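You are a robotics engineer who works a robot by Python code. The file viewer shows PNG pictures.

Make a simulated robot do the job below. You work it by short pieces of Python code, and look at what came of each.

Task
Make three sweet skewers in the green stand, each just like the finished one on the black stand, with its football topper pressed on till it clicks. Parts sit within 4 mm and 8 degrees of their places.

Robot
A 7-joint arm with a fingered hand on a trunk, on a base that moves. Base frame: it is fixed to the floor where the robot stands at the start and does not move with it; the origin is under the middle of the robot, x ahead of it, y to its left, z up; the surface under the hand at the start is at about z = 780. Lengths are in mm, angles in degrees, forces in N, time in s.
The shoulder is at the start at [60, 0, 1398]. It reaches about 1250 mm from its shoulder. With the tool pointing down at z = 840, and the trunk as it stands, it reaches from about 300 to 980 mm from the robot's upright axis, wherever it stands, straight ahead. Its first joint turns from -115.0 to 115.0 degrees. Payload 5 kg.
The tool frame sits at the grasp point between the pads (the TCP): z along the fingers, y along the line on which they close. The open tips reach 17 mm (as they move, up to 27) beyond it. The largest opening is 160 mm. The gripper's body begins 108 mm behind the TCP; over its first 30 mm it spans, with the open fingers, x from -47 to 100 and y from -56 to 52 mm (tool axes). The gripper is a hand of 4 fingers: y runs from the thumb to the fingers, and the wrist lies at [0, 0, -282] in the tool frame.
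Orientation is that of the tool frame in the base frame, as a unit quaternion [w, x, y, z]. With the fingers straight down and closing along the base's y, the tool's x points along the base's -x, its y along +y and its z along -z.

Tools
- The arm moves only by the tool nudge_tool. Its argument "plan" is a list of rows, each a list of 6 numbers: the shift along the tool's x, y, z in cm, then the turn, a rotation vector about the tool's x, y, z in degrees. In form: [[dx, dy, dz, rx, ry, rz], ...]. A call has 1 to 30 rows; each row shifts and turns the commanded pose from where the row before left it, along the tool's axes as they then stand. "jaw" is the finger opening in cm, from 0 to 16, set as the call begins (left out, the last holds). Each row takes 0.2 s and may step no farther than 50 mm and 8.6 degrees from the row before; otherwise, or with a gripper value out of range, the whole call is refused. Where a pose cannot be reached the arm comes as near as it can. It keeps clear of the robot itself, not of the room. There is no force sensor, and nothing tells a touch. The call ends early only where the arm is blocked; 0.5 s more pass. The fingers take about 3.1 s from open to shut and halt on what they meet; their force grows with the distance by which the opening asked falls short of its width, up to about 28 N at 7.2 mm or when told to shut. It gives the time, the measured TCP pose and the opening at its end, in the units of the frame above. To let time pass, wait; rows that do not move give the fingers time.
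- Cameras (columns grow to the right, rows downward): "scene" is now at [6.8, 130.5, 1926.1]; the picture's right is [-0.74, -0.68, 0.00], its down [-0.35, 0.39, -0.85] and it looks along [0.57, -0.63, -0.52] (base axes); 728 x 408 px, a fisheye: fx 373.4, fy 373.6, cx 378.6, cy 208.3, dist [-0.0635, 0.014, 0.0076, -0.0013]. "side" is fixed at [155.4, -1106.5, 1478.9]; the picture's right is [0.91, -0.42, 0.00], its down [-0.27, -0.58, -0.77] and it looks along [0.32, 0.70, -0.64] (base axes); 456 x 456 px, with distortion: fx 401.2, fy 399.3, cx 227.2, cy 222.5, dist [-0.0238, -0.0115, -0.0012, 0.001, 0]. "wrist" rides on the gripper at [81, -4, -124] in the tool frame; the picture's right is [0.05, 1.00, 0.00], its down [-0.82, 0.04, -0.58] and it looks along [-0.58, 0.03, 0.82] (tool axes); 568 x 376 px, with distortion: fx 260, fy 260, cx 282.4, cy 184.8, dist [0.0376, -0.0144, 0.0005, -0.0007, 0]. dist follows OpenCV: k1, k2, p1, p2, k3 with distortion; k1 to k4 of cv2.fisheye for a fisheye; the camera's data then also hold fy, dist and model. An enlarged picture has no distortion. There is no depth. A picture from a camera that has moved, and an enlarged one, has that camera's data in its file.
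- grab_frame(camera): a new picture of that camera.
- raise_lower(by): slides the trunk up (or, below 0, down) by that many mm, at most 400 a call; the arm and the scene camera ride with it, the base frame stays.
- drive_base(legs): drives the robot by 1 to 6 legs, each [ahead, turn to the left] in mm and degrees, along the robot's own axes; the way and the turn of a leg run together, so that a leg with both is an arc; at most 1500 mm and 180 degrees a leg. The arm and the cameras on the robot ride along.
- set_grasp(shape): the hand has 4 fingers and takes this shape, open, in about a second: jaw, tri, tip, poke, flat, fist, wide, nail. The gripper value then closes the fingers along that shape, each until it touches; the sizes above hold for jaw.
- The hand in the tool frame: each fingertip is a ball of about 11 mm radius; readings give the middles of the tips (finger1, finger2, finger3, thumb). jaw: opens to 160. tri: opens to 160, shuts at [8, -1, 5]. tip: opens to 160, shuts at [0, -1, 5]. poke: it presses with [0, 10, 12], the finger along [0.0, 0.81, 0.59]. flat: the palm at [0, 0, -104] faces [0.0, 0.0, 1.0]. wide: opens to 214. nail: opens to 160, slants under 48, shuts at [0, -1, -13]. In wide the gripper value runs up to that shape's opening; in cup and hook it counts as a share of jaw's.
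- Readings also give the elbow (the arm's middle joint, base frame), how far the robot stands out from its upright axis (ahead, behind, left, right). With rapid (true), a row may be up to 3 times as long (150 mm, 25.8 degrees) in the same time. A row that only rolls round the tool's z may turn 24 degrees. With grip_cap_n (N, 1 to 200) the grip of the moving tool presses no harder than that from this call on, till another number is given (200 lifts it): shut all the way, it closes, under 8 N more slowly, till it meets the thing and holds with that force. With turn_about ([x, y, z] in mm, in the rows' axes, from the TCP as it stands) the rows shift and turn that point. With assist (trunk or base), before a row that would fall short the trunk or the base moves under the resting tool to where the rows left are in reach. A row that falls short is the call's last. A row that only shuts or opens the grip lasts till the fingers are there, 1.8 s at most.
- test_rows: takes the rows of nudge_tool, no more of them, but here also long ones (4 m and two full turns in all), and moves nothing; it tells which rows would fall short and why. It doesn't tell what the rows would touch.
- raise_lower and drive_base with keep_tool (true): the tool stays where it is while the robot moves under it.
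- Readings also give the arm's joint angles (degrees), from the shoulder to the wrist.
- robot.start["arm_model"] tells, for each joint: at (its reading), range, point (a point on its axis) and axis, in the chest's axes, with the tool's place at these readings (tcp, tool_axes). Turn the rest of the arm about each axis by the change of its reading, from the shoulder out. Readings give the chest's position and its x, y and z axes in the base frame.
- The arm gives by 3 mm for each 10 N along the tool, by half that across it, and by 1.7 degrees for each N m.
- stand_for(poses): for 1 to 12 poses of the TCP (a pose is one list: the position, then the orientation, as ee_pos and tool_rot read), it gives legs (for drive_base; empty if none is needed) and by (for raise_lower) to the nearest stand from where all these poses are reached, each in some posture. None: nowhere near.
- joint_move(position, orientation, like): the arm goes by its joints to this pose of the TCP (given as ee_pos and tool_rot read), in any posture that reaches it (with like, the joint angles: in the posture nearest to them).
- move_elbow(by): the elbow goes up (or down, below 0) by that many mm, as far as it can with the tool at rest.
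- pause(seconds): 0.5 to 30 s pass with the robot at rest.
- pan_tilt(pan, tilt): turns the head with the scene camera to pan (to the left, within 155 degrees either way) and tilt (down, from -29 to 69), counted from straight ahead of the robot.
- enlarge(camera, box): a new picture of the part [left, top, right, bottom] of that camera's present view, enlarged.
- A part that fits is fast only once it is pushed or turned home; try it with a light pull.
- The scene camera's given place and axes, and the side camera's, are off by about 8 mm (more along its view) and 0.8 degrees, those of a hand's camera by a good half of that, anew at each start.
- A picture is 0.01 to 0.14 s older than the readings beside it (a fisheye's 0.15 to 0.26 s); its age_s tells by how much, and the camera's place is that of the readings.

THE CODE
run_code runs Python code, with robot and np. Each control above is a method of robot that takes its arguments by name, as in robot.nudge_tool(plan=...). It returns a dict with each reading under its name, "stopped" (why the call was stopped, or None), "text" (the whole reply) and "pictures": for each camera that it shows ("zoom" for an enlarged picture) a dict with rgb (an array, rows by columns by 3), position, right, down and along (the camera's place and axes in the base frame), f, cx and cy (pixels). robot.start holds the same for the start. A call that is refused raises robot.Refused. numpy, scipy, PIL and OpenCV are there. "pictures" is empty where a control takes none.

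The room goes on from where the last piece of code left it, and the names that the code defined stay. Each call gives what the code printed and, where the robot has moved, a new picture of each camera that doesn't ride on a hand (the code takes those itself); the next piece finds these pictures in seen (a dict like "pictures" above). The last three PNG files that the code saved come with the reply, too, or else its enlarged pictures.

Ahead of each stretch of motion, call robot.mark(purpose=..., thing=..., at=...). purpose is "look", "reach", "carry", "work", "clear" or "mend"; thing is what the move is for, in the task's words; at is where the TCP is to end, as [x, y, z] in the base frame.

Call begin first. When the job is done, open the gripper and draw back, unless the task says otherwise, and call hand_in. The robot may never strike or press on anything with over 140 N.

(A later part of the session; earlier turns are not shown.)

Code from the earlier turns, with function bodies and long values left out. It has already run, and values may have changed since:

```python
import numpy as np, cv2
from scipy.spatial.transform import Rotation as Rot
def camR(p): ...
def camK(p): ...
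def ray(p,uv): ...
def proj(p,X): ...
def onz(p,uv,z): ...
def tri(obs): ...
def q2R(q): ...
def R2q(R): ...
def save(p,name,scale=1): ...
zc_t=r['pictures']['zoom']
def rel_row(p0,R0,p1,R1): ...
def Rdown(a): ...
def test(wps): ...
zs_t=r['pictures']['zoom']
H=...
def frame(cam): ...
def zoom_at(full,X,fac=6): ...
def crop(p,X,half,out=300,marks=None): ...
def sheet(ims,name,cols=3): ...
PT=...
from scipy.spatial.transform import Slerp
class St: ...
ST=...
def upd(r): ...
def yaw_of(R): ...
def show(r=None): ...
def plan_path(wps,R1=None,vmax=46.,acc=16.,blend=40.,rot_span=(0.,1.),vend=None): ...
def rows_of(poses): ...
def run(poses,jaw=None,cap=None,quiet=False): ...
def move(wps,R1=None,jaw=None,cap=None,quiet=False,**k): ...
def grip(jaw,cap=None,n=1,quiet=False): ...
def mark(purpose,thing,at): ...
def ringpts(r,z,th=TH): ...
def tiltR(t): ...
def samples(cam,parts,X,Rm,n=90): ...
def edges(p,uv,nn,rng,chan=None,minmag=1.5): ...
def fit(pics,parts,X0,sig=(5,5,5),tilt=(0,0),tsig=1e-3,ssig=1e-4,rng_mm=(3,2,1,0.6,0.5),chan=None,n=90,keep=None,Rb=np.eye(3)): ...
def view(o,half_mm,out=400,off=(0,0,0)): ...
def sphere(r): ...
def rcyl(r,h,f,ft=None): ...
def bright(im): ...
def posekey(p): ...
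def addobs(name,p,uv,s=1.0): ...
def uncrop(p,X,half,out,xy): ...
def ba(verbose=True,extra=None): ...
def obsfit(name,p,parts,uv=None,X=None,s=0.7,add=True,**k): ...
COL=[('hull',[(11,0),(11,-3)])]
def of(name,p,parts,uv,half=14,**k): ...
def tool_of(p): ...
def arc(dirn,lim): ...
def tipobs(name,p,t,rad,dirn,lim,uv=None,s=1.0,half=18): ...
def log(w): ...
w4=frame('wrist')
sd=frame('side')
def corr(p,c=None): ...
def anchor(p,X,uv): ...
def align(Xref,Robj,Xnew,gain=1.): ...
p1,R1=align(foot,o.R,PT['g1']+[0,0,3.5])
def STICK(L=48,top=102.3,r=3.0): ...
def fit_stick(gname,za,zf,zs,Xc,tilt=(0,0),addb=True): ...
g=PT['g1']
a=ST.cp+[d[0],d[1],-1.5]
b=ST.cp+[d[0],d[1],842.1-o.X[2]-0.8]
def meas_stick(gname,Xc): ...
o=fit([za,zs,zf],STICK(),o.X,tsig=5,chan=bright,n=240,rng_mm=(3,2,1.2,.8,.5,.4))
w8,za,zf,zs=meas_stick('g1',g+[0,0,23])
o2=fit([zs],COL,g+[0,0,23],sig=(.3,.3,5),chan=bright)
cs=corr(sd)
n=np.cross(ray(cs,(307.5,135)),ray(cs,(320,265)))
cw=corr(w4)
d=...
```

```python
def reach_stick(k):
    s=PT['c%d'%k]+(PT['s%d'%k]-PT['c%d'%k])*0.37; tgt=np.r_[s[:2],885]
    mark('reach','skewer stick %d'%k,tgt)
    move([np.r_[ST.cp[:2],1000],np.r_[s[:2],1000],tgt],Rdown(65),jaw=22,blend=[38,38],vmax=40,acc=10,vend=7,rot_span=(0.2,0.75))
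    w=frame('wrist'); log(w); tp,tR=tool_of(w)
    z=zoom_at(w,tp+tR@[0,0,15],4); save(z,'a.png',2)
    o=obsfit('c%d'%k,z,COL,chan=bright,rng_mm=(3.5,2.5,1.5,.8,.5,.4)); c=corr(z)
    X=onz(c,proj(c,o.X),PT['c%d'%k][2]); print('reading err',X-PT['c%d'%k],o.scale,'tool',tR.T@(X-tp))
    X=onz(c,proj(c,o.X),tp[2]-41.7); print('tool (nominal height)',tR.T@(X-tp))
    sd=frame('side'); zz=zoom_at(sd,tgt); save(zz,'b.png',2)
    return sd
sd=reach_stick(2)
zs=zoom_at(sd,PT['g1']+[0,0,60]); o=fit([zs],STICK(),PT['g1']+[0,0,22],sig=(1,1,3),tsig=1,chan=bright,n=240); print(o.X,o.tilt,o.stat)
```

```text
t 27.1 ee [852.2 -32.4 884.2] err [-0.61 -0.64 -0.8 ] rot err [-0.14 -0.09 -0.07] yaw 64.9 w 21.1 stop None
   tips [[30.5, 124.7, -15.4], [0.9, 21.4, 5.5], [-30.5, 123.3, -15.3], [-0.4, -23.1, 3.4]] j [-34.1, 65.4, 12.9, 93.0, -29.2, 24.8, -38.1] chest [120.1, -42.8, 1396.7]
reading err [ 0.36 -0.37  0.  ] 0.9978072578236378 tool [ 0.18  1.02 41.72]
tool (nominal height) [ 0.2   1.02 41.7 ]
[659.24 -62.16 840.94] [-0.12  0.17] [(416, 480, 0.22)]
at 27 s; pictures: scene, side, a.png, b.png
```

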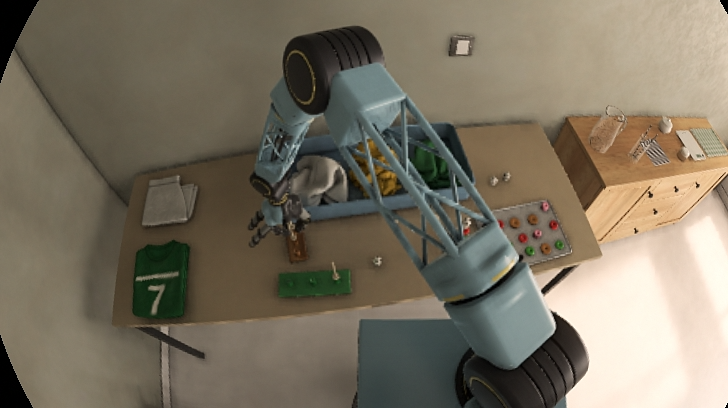

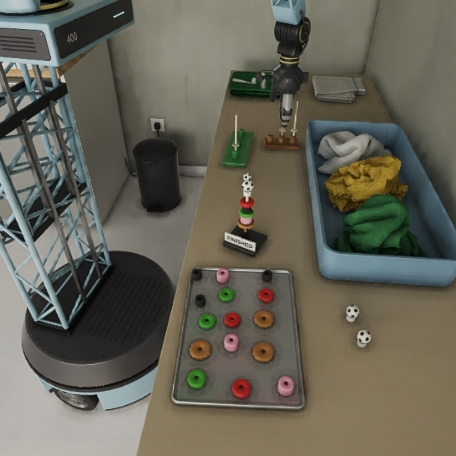

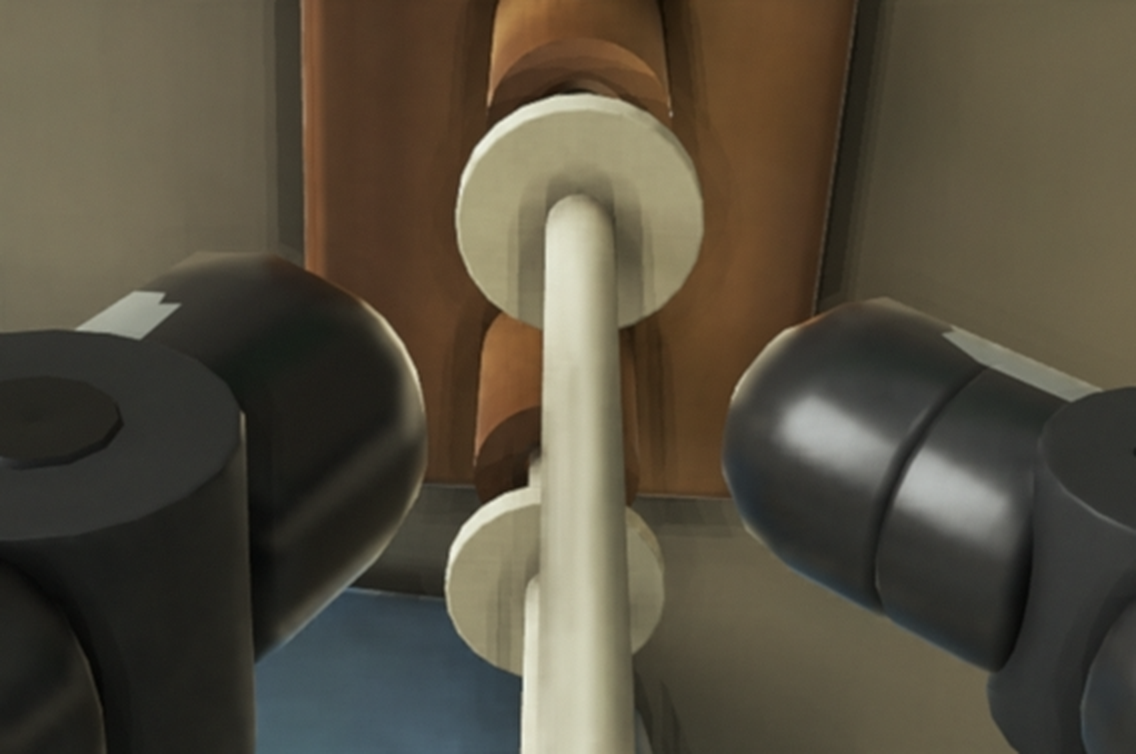

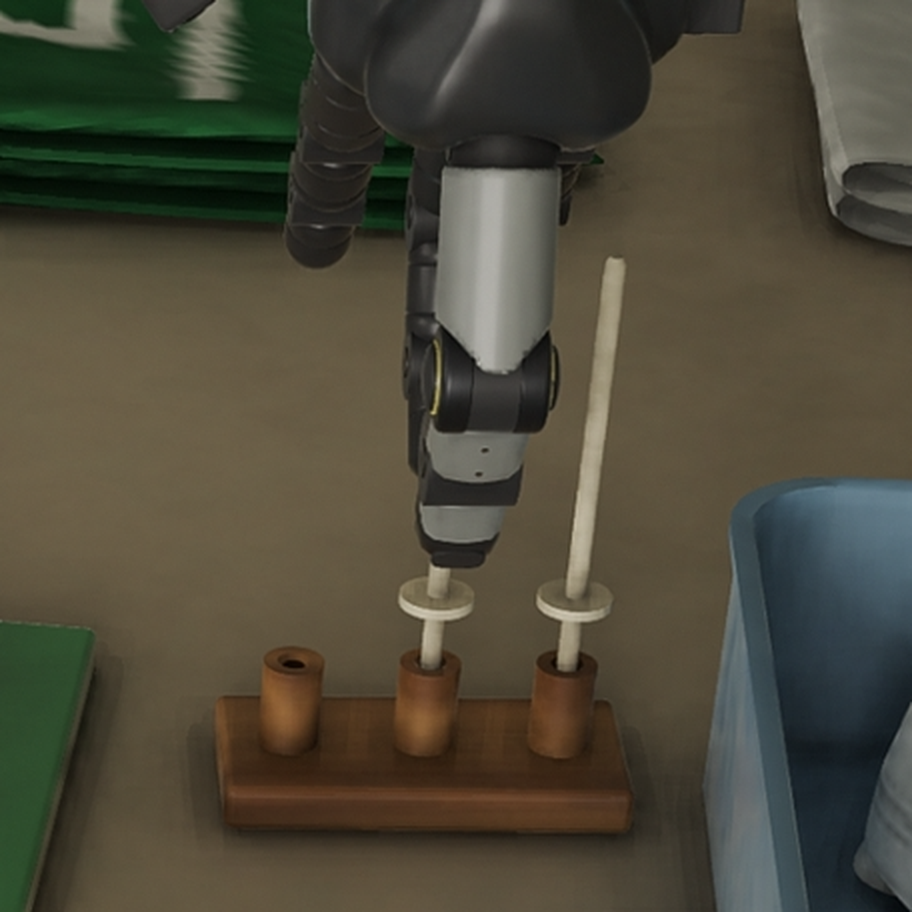

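```python
R_stick=R1.copy()
def carry_stick(k,off=(0,3.0),R=None):
    r=grip(0,cap=12)
    assert 2<r['gripper_width']<8
    g=PT['g%d'%k]; tgt=np.r_[g[:2]+off,920]
    mark('carry','skewer stick %d'%k,tgt)
    move([ST.cp+[0,0,62],np.r_[tgt[:2],947],tgt],R_stick if R is None else R,blend=[24,24],vmax=32,acc=8,vend=6,rot_span=(0.16,0.9))
    Xc=g+[0,0,57]
    w,za,zf,zs=meas_stick('g%d'%k,Xc)
    return fit_stick('g%d'%k,za,zf,zs,Xc)
o=carry_stick(2)
```

```text
t 28.4 ee [852.1 -32.4 884.3] err [-0.71 -0.64 -0.7 ] rot err [-0.14 -0.09 -0.07] yaw 64.9 w 2.1 stop None
   tips [[30.9, 118.8, -11.1], [0.7, 12.1, 5.7], [-29.9, 120.1, -10.9], [0.0, -11.3, 4.3]] j [-34.1, 65.4, 12.9, 93.0, -29.2, 24.7, -38.1] chest [120.1, -42.7, 1396.6]
t 31.4 ee [699.4   2.6 915.9] err [-1.45 -0.34 -4.1 ] rot err [-0.01 -0.08  0.02] yaw 120.0 w 2.1 stop None
   tips [[30.3, 94.7, 3.6], [0.2, 11.4, 6.2], [-29.6, 94.7, 5.2], [0.0, -11.3, 4.3]] j [-33.5, 56.6, 16.1, 116.5, -52.3, 14.7, -65.5] chest [120.1, -42.8, 1396.6]
anchor [ 0.72 -0.85  0.03] 1.0058071302552374 [(145, 180, 0.22)]
collar [699.32   1.01 877.7 ] tilt [-0.86  1.02] [(237, 480, 0.36), (248, 480, 0.5), (343, 480, 0.4)] foot-g [-0.8   0.21 10.31]
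at 31 s; pictures: scene, side, a.png
```

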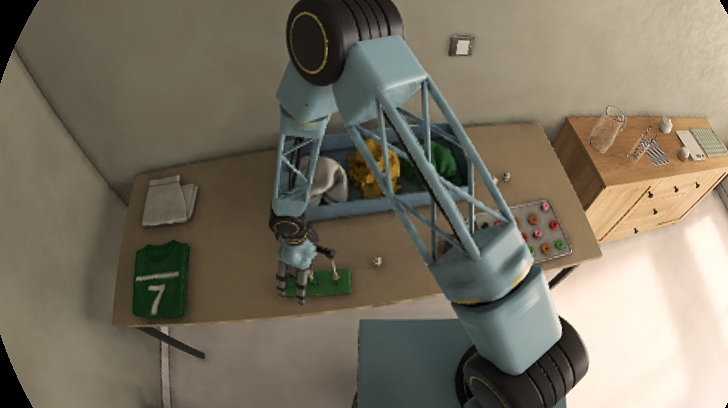

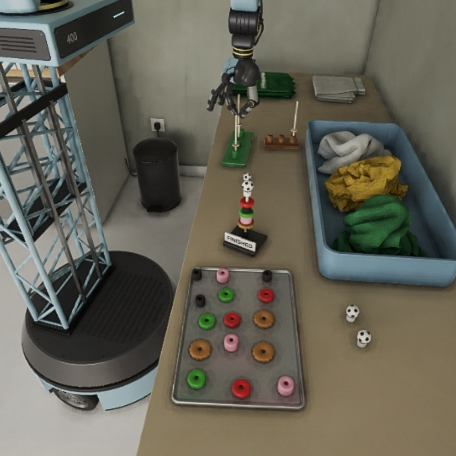

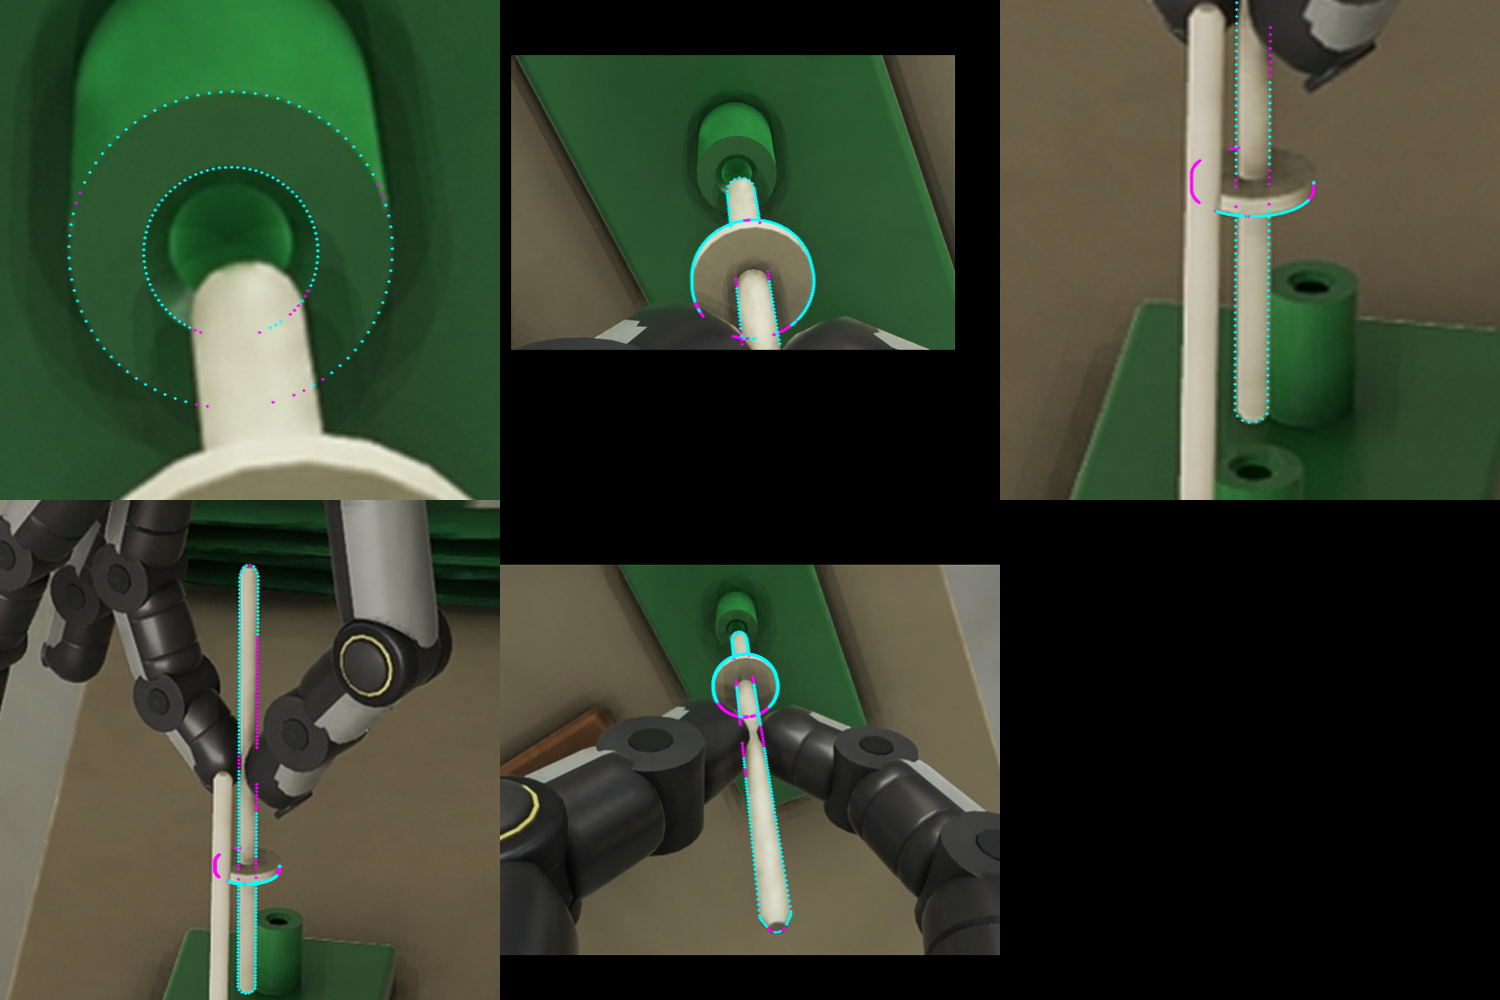

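```python
def insert_stick(k,o):
    g=PT['g%d'%k]
    p1,R1=align(o.foot,o.R,g+[0,0,2.0]); b=p1-[0,0,2.0+(g[2]+48-841.2)+1.5]
    mark('carry','skewer stick %d'%k,b)
    sl=Slerp([0,1],Rot.from_matrix([ST.cR,R1]))
    pre=[(ST.cp+(p1-ST.cp)*[a,a,c],sl(a).as_matrix()) for a,c in ((0.6,0.3),(1,0.7),(1,1))]
    run(pre+[(p1+(b-p1)*f,R1) for f in (0.08,0.2,0.38,0.58,0.78,0.92,1)])
    w,za,zf,zs=meas_stick('g%d'%k,g+[0,0,23])
    o2=fit([zs],STICK(),g+[0,0,23],sig=(.5,.5,5),tsig=1,chan=bright,n=240); print('side only',o2.X,o2.X-g,o2.tilt)
    save(za,'b.png',2); sheet(view(o2,80,900,(0,0,30)),'c.png')
    return R1
R_stick2=insert_stick(2,o)
```

```text
t 33.7 ee [702.9  -1.2 881.1] err [-0.11 -2.32 -0.9 ] rot err [-0.06 -0.56  0.04] yaw 120.0 w 2.4 stop None
   tips [[30.3, 94.7, 3.6], [-0.4, 12.1, 5.6], [-29.6, 94.7, 5.2], [-0.4, -11.4, 3.9]] j [-33.5, 60.8, 14.9, 113.9, -53.1, 12.8, -65.9] chest [119.6, -42.7, 1396.8]
side only [701.23  -0.08 841.33] [ 0.38 -0.03 21.92] [0.5  0.62]
at 34 s; pictures: scene, side, b.png, c.png
```

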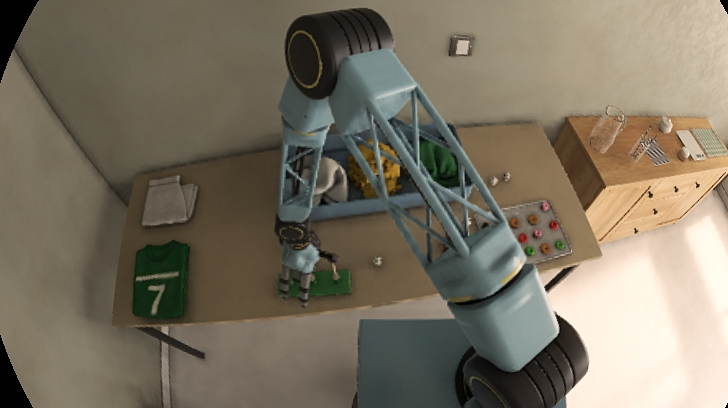

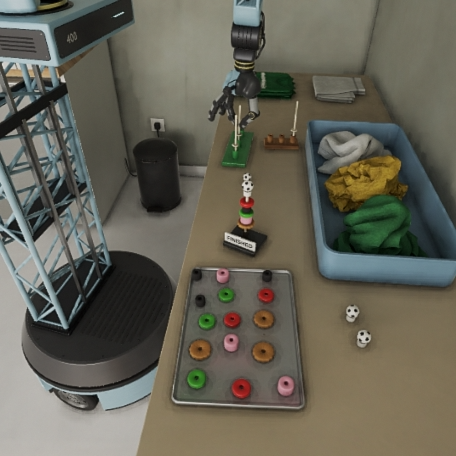

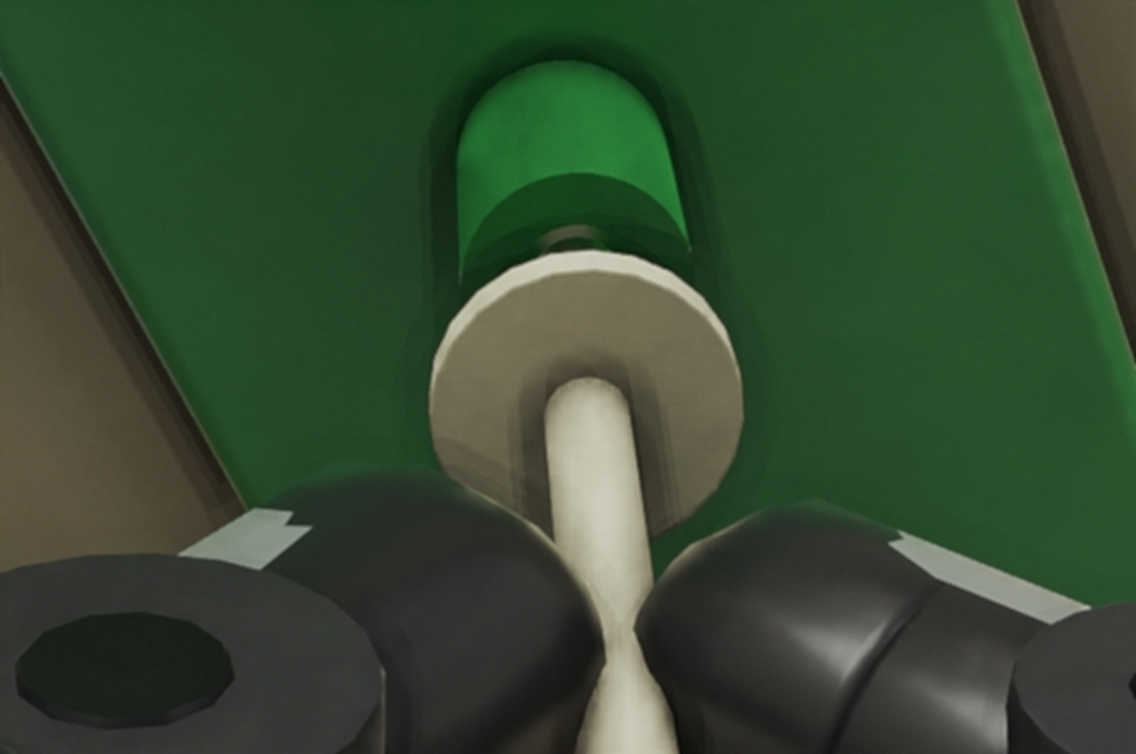

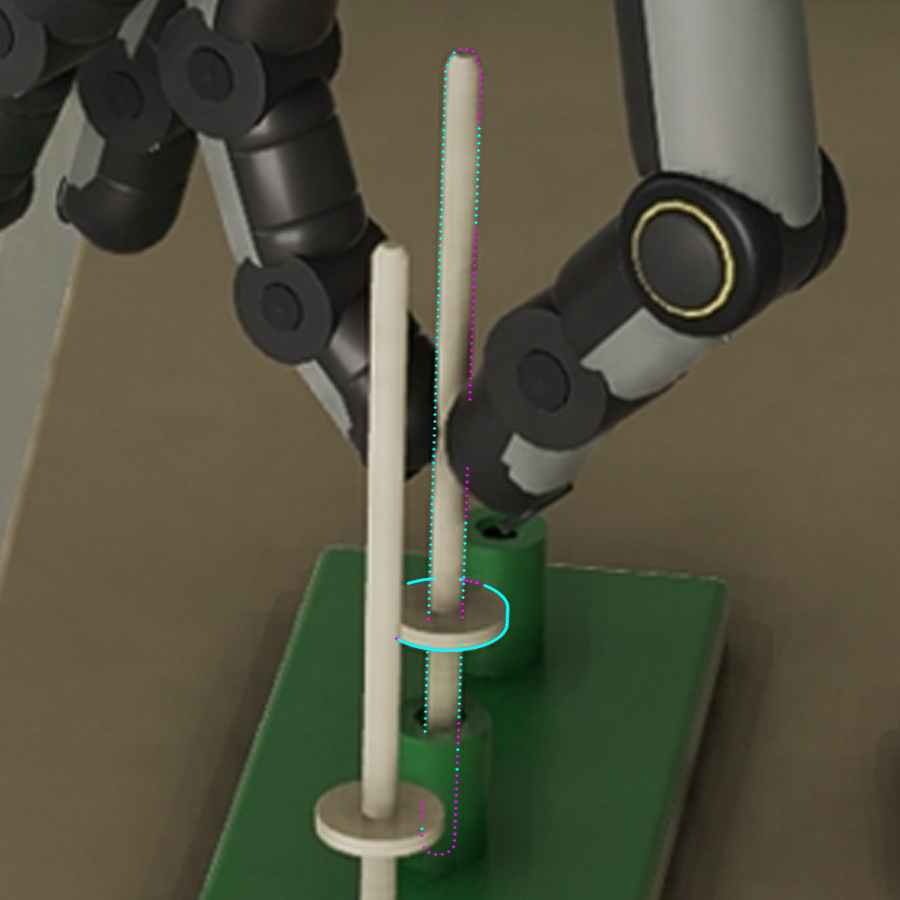

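```python
mark('clear','skewer stick 2',ST.cp+[0,0,100])
grip(22,cap=200)
sd=reach_stick(3)
zs=zoom_at(sd,PT['g2']+[0,0,60]); o=fit([zs],STICK(),PT['g2']+[0,0,22],sig=(1,1,3),tsig=1,chan=bright,n=240); print(o.X,o.tilt,o.stat)
```

```text
t 35.4 ee [701.7  -0.5 879.4] err [-1.31 -1.62 -2.6 ] rot err [-0.06 -0.56  0.04] yaw 120.0 w 23.1 stop None
   tips [[29.9, 123.9, -14.3], [0.3, 21.9, 6.3], [-30.2, 123.2, -14.7], [0.2, -24.0, 3.6]] j [-33.7, 60.9, 14.7, 113.9, -53.2, 12.7, -65.8] chest [120.0, -42.8, 1396.6]
t 39.0 ee [889.4 -50.8 883. ] err [ 0.29 -1.94 -2.  ] rot err [ 0.04 -0.36  0.04] yaw 65.0 w 23.1 stop None
   tips [[30.5, 124.6, -15.4], [0.3, 21.9, 6.3], [-29.6, 125.1, -15.0], [0.2, -24.0, 3.6]] j [-31.6, 67.7, 14.9, 86.8, -29.2, 29.0, -41.2] chest [120.1, -42.8, 1396.6]
reading err [-0.68 -0.94  0.  ] 0.998231208589319 tool [ 1.09  0.96 41.55]
tool (nominal height) [ 1.02  0.97 41.7 ]
[699.84   1.01 841.41] [-1.48  1.47] [(354, 480, 0.39)]
at 39 s; pictures: scene, side, a.png, b.png
```

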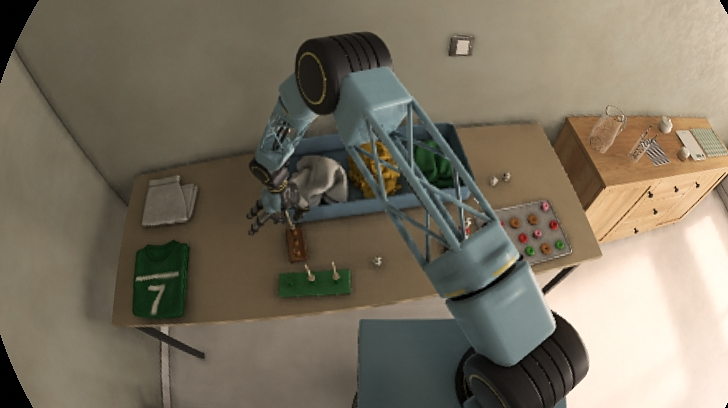

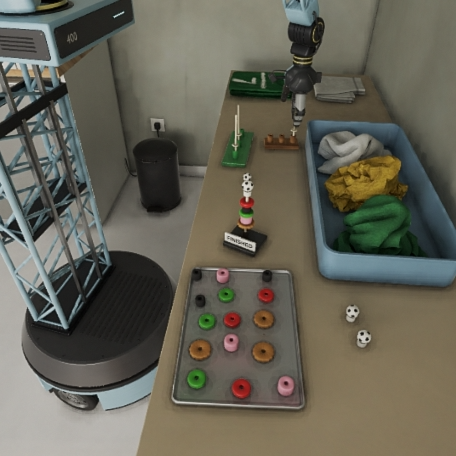

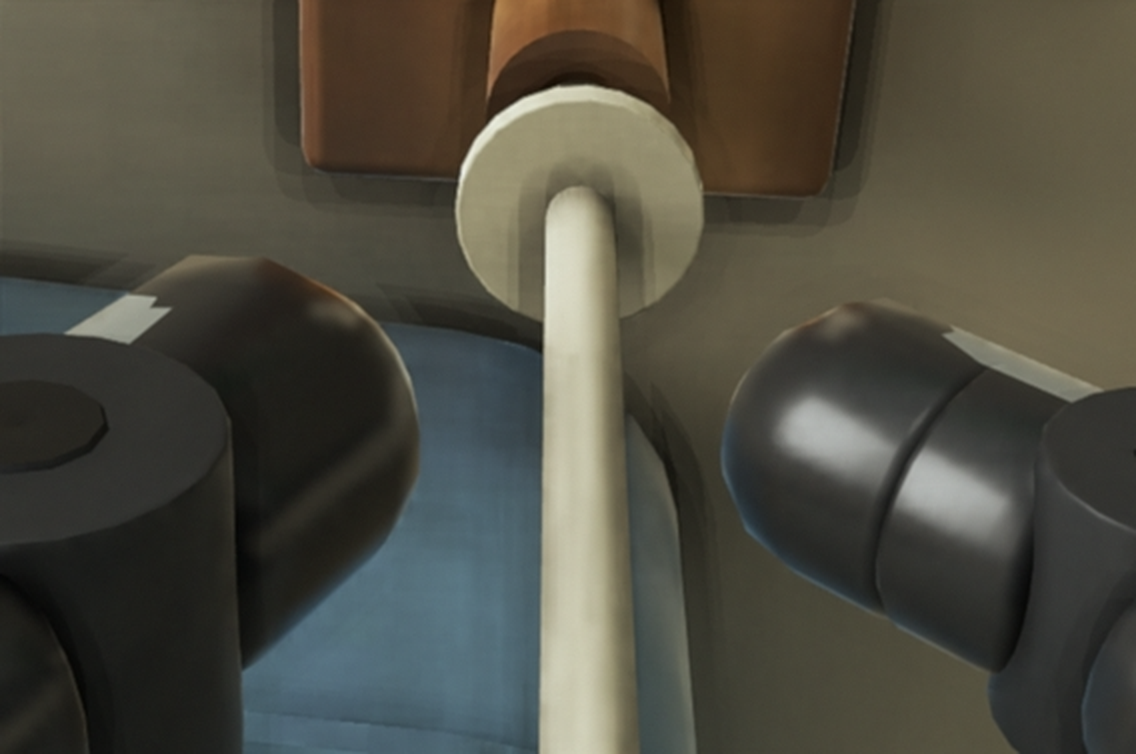

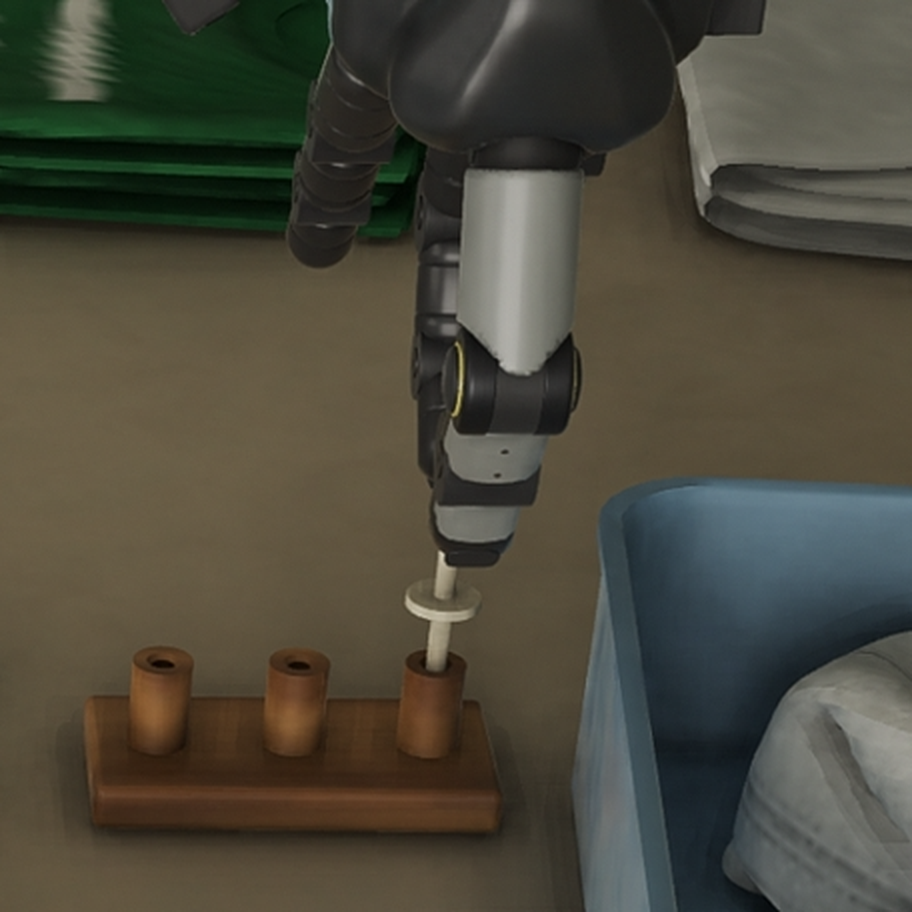

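```python
run([(ST.cp+ST.cR@[1.0,0.6,0],ST.cR)],jaw=0,cap=12)
o=carry_stick(3,off=(1.0,2.2))
```

```text
t 39.7 ee [888.6 -48.6 883.3] err [ 0.14 -0.71 -1.7 ] rot err [ 0.04 -0.36  0.04] yaw 65.0 w 12.4 stop None
   tips [[30.5, 124.6, -15.4], [-0.4, 16.0, 5.6], [-29.6, 125.1, -15.0], [0.1, -20.8, 4.2]] j [-31.7, 67.6, 14.9, 86.9, -29.3, 28.9, -41.1] chest [120.1, -42.7, 1396.6]
t 40.4 ee [888.5 -48.5 883.3] err [ 0.04 -0.61 -1.7 ] rot err [ 0.04 -0.36  0.04] yaw 65.0 w 1.8 stop None
   tips [[29.7, 122.5, -12.5], [0.3, 9.4, 5.8], [-29.7, 122.1, -13.2], [-0.6, -15.4, 4.3]] j [-31.7, 67.6, 14.9, 87.0, -29.3, 28.9, -41.1] chest [120.1, -42.8, 1396.6]
Traceback (most recent call last):
  File "code29", line 3, in <module>
    o=carry_stick(3,off=(1.0,2.2))
  File "code26", line 5, in carry_stick
    assert 2<r['gripper_width']<8
           ^^^^^^^^^^^^^^^^^^^^^^
AssertionError
at 40 s; pictures: scene, side
```

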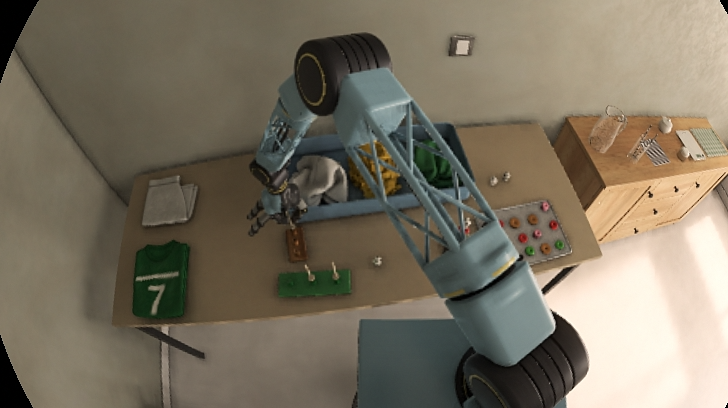

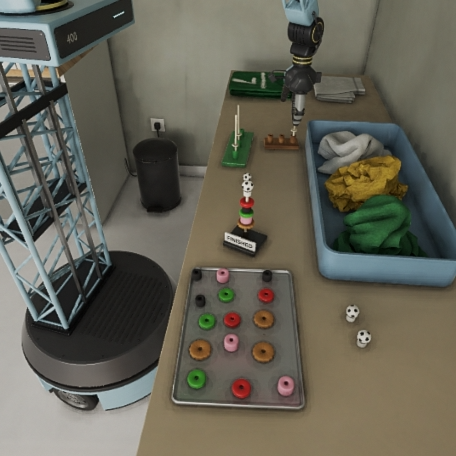

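```python
w=frame('wrist'); tp,tR=tool_of(w); z=zoom_at(w,tp+tR@[0,0,15],4); save(z,'a.png',2); save(w,'b.png',2)
o=obsfit('c3',z,COL,chan=bright,rng_mm=(3.5,2.5,1.5,.8,.5,.4),add=False); c=corr(z); X=onz(c,proj(c,o.X),tp[2]-41.7); print(tR.T@(X-tp))
```

```text
[-0.04 -0.4  41.7 ]
at 40 s; pictures: a.png, b.png
```

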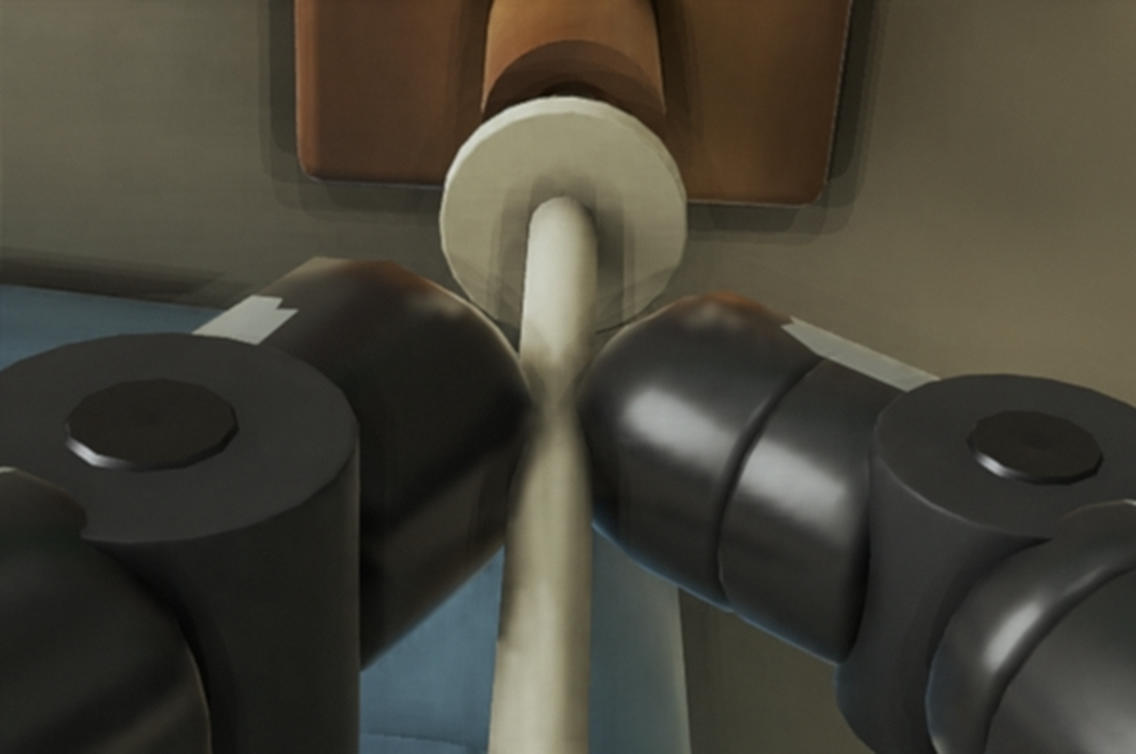

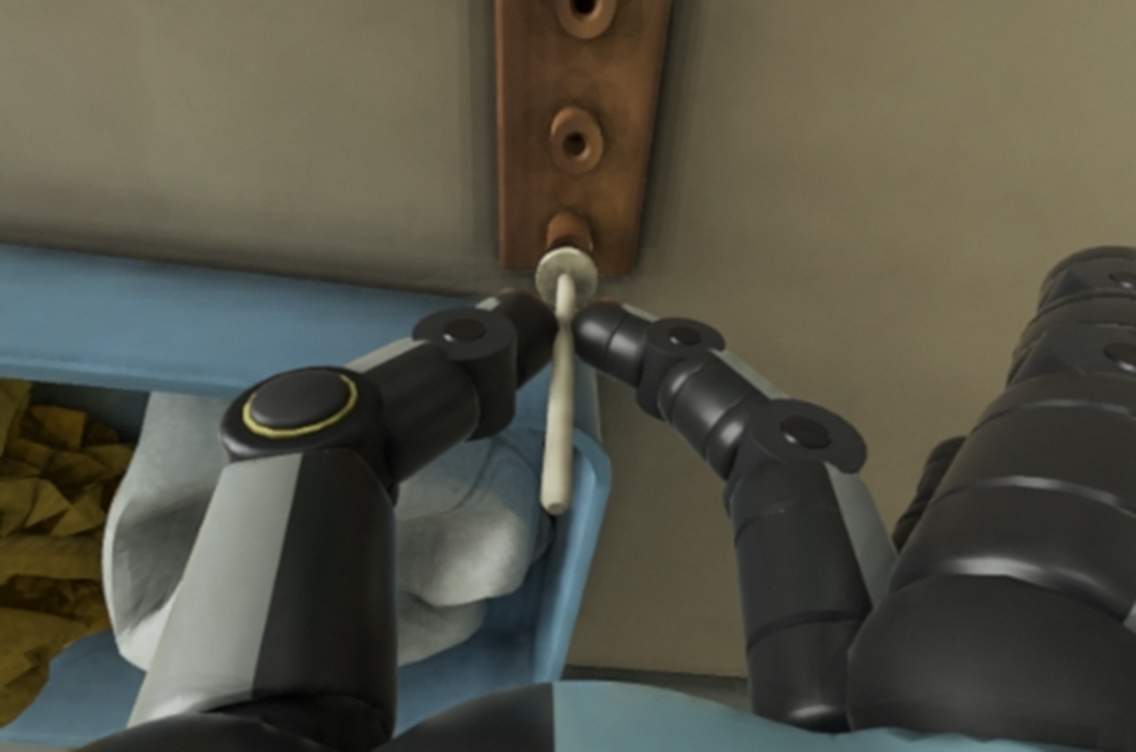

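```python
k=3; g=PT['g3']; tgt=np.r_[g[:2]+[-0.5,4],920]
mark('carry','skewer stick 3',tgt)
move([ST.cp+[0,0,62],np.r_[tgt[:2],947],tgt],R_stick,blend=[24,24],vmax=32,acc=8,vend=6,rot_span=(0.16,0.9))
Xc=g+[0,0,57]
w,za,zf,zs=meas_stick('g3',Xc)
o=fit_stick('g3',za,zf,zs,Xc)
```

```text
t 43.6 ee [742.1  66.  916.5] err [-0.29 -0.36 -3.5 ] rot err [-0.2  -0.25  0.02] yaw 120.0 w 2.7 stop None
   tips [[30.3, 98.9, 3.0], [0.3, 9.4, 5.8], [-30.0, 95.2, 4.6], [-0.5, -14.3, 1.8]] j [-36.2, 59.4, 20.5, 109.0, -49.0, 21.2, -65.4] chest [120.0, -42.7, 1396.6]
anchor [ 0.22 -0.65 -0.07] 1.0046749902334597 [(139, 180, 0.23)]
collar [742.72  62.96 876.51] tilt [-1.34  1.85] [(230, 480, 0.4), (258, 480, 0.36), (335, 480, 0.42)] foot-g [ 0.95 -0.95  8.94]
at 44 s; pictures: scene, side, a.png
```

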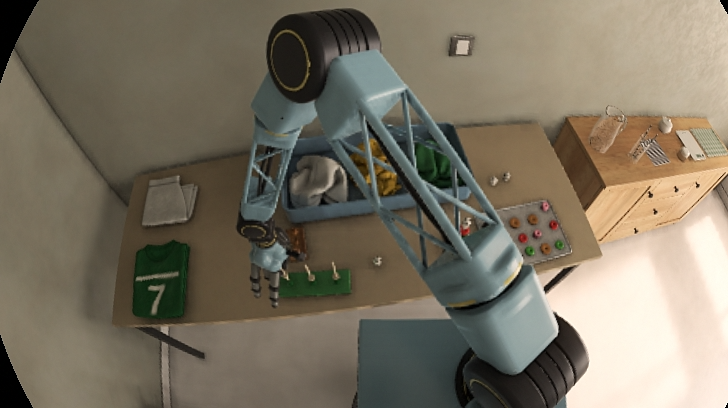

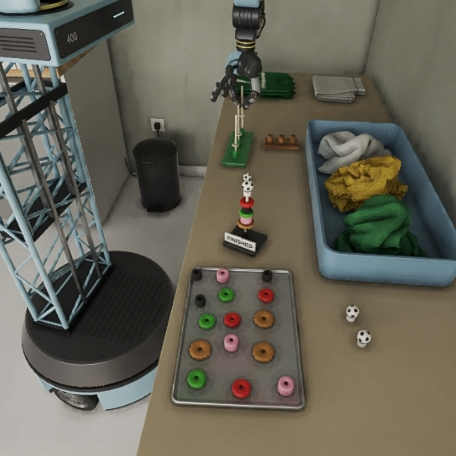

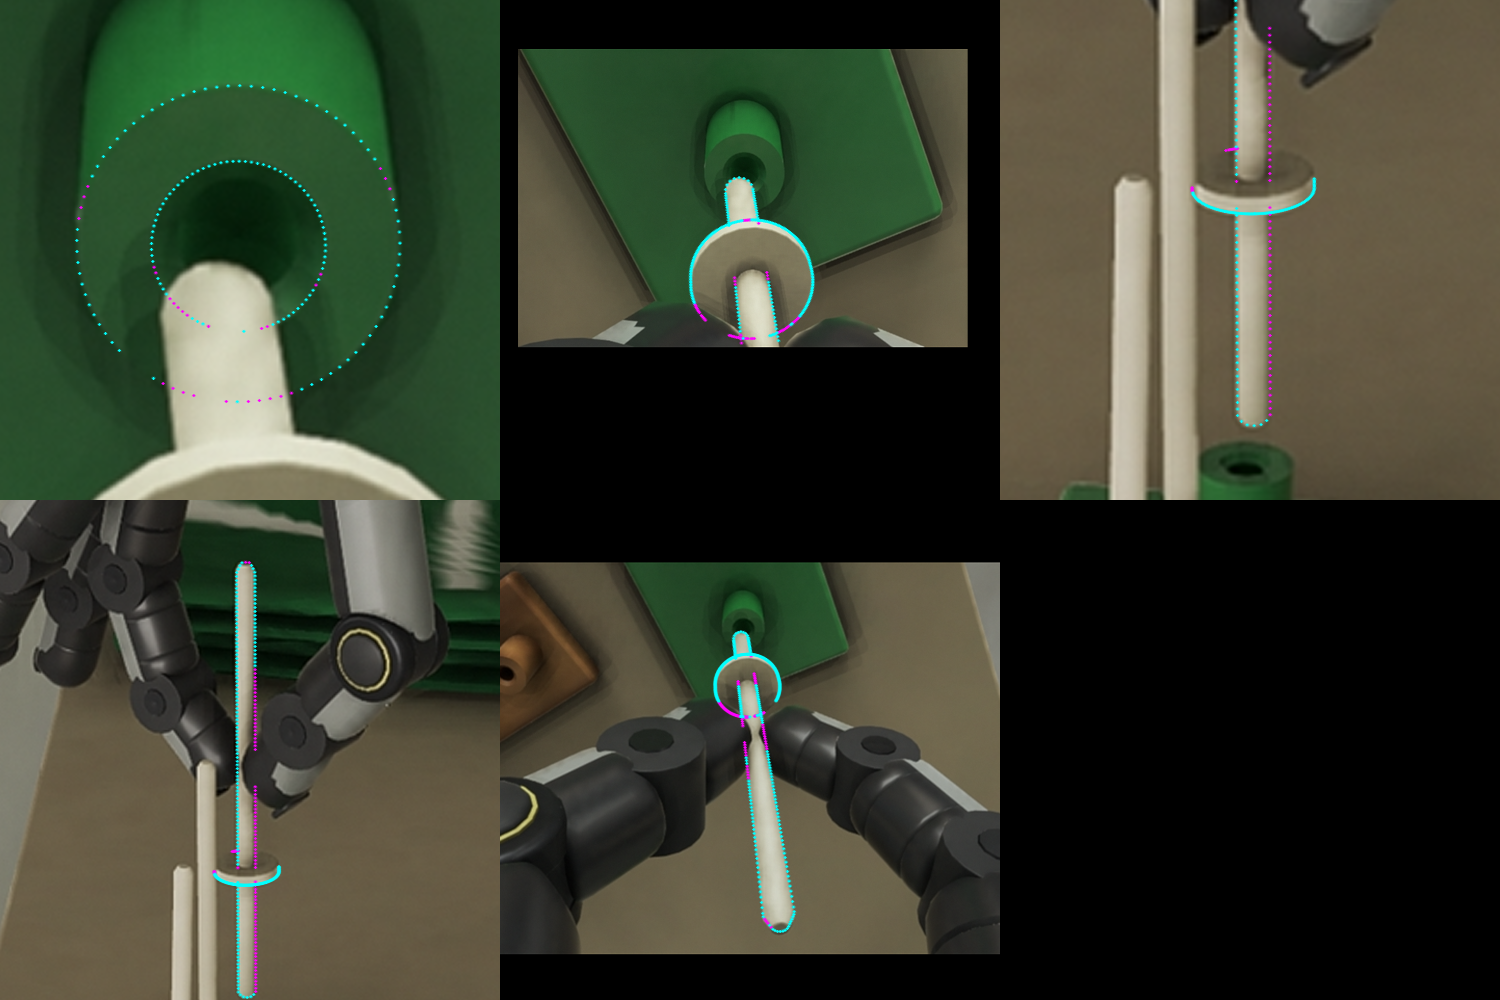

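```python
R_stick3=insert_stick(3,o)
sd=frame('side'); sc=frame('scene')
SW={k:tri([(corr(zs_t),a),(corr(zc_t),np.array(b)/2)])[0] for k,(a,b) in H.items()}
ZS={k:zoom_at(sd,SW[k]) for k in SW}
zc_t2=zoom_at(sc,[370,-680,790]); 
sheet([crop(ZS[k],SW[k]-[0,0,5],75,330) for k in sorted(SW)],'a.png',5)
save(zc_t2,'b.png',2)
```

```text
t 45.7 ee [742.3  62.8 882.1] err [-1.28 -1.56 -1.18] rot err [-0.03 -0.23  0.15] yaw 120.1 w 2.7 stop None
   tips [[30.3, 98.9, 3.0], [0.3, 9.4, 5.8], [-30.0, 95.2, 4.6], [-0.5, -14.3, 1.8]] j [-34.0, 63.9, 21.5, 106.2, -49.0, 20.8, -68.0] chest [120.0, -42.7, 1396.7]
side only [743.24  62.26 841.65] [ 0.35 -0.1  22.04] [-0.04 -0.78]
at 46 s; pictures: scene, side, c.png, a.png, b.png
```

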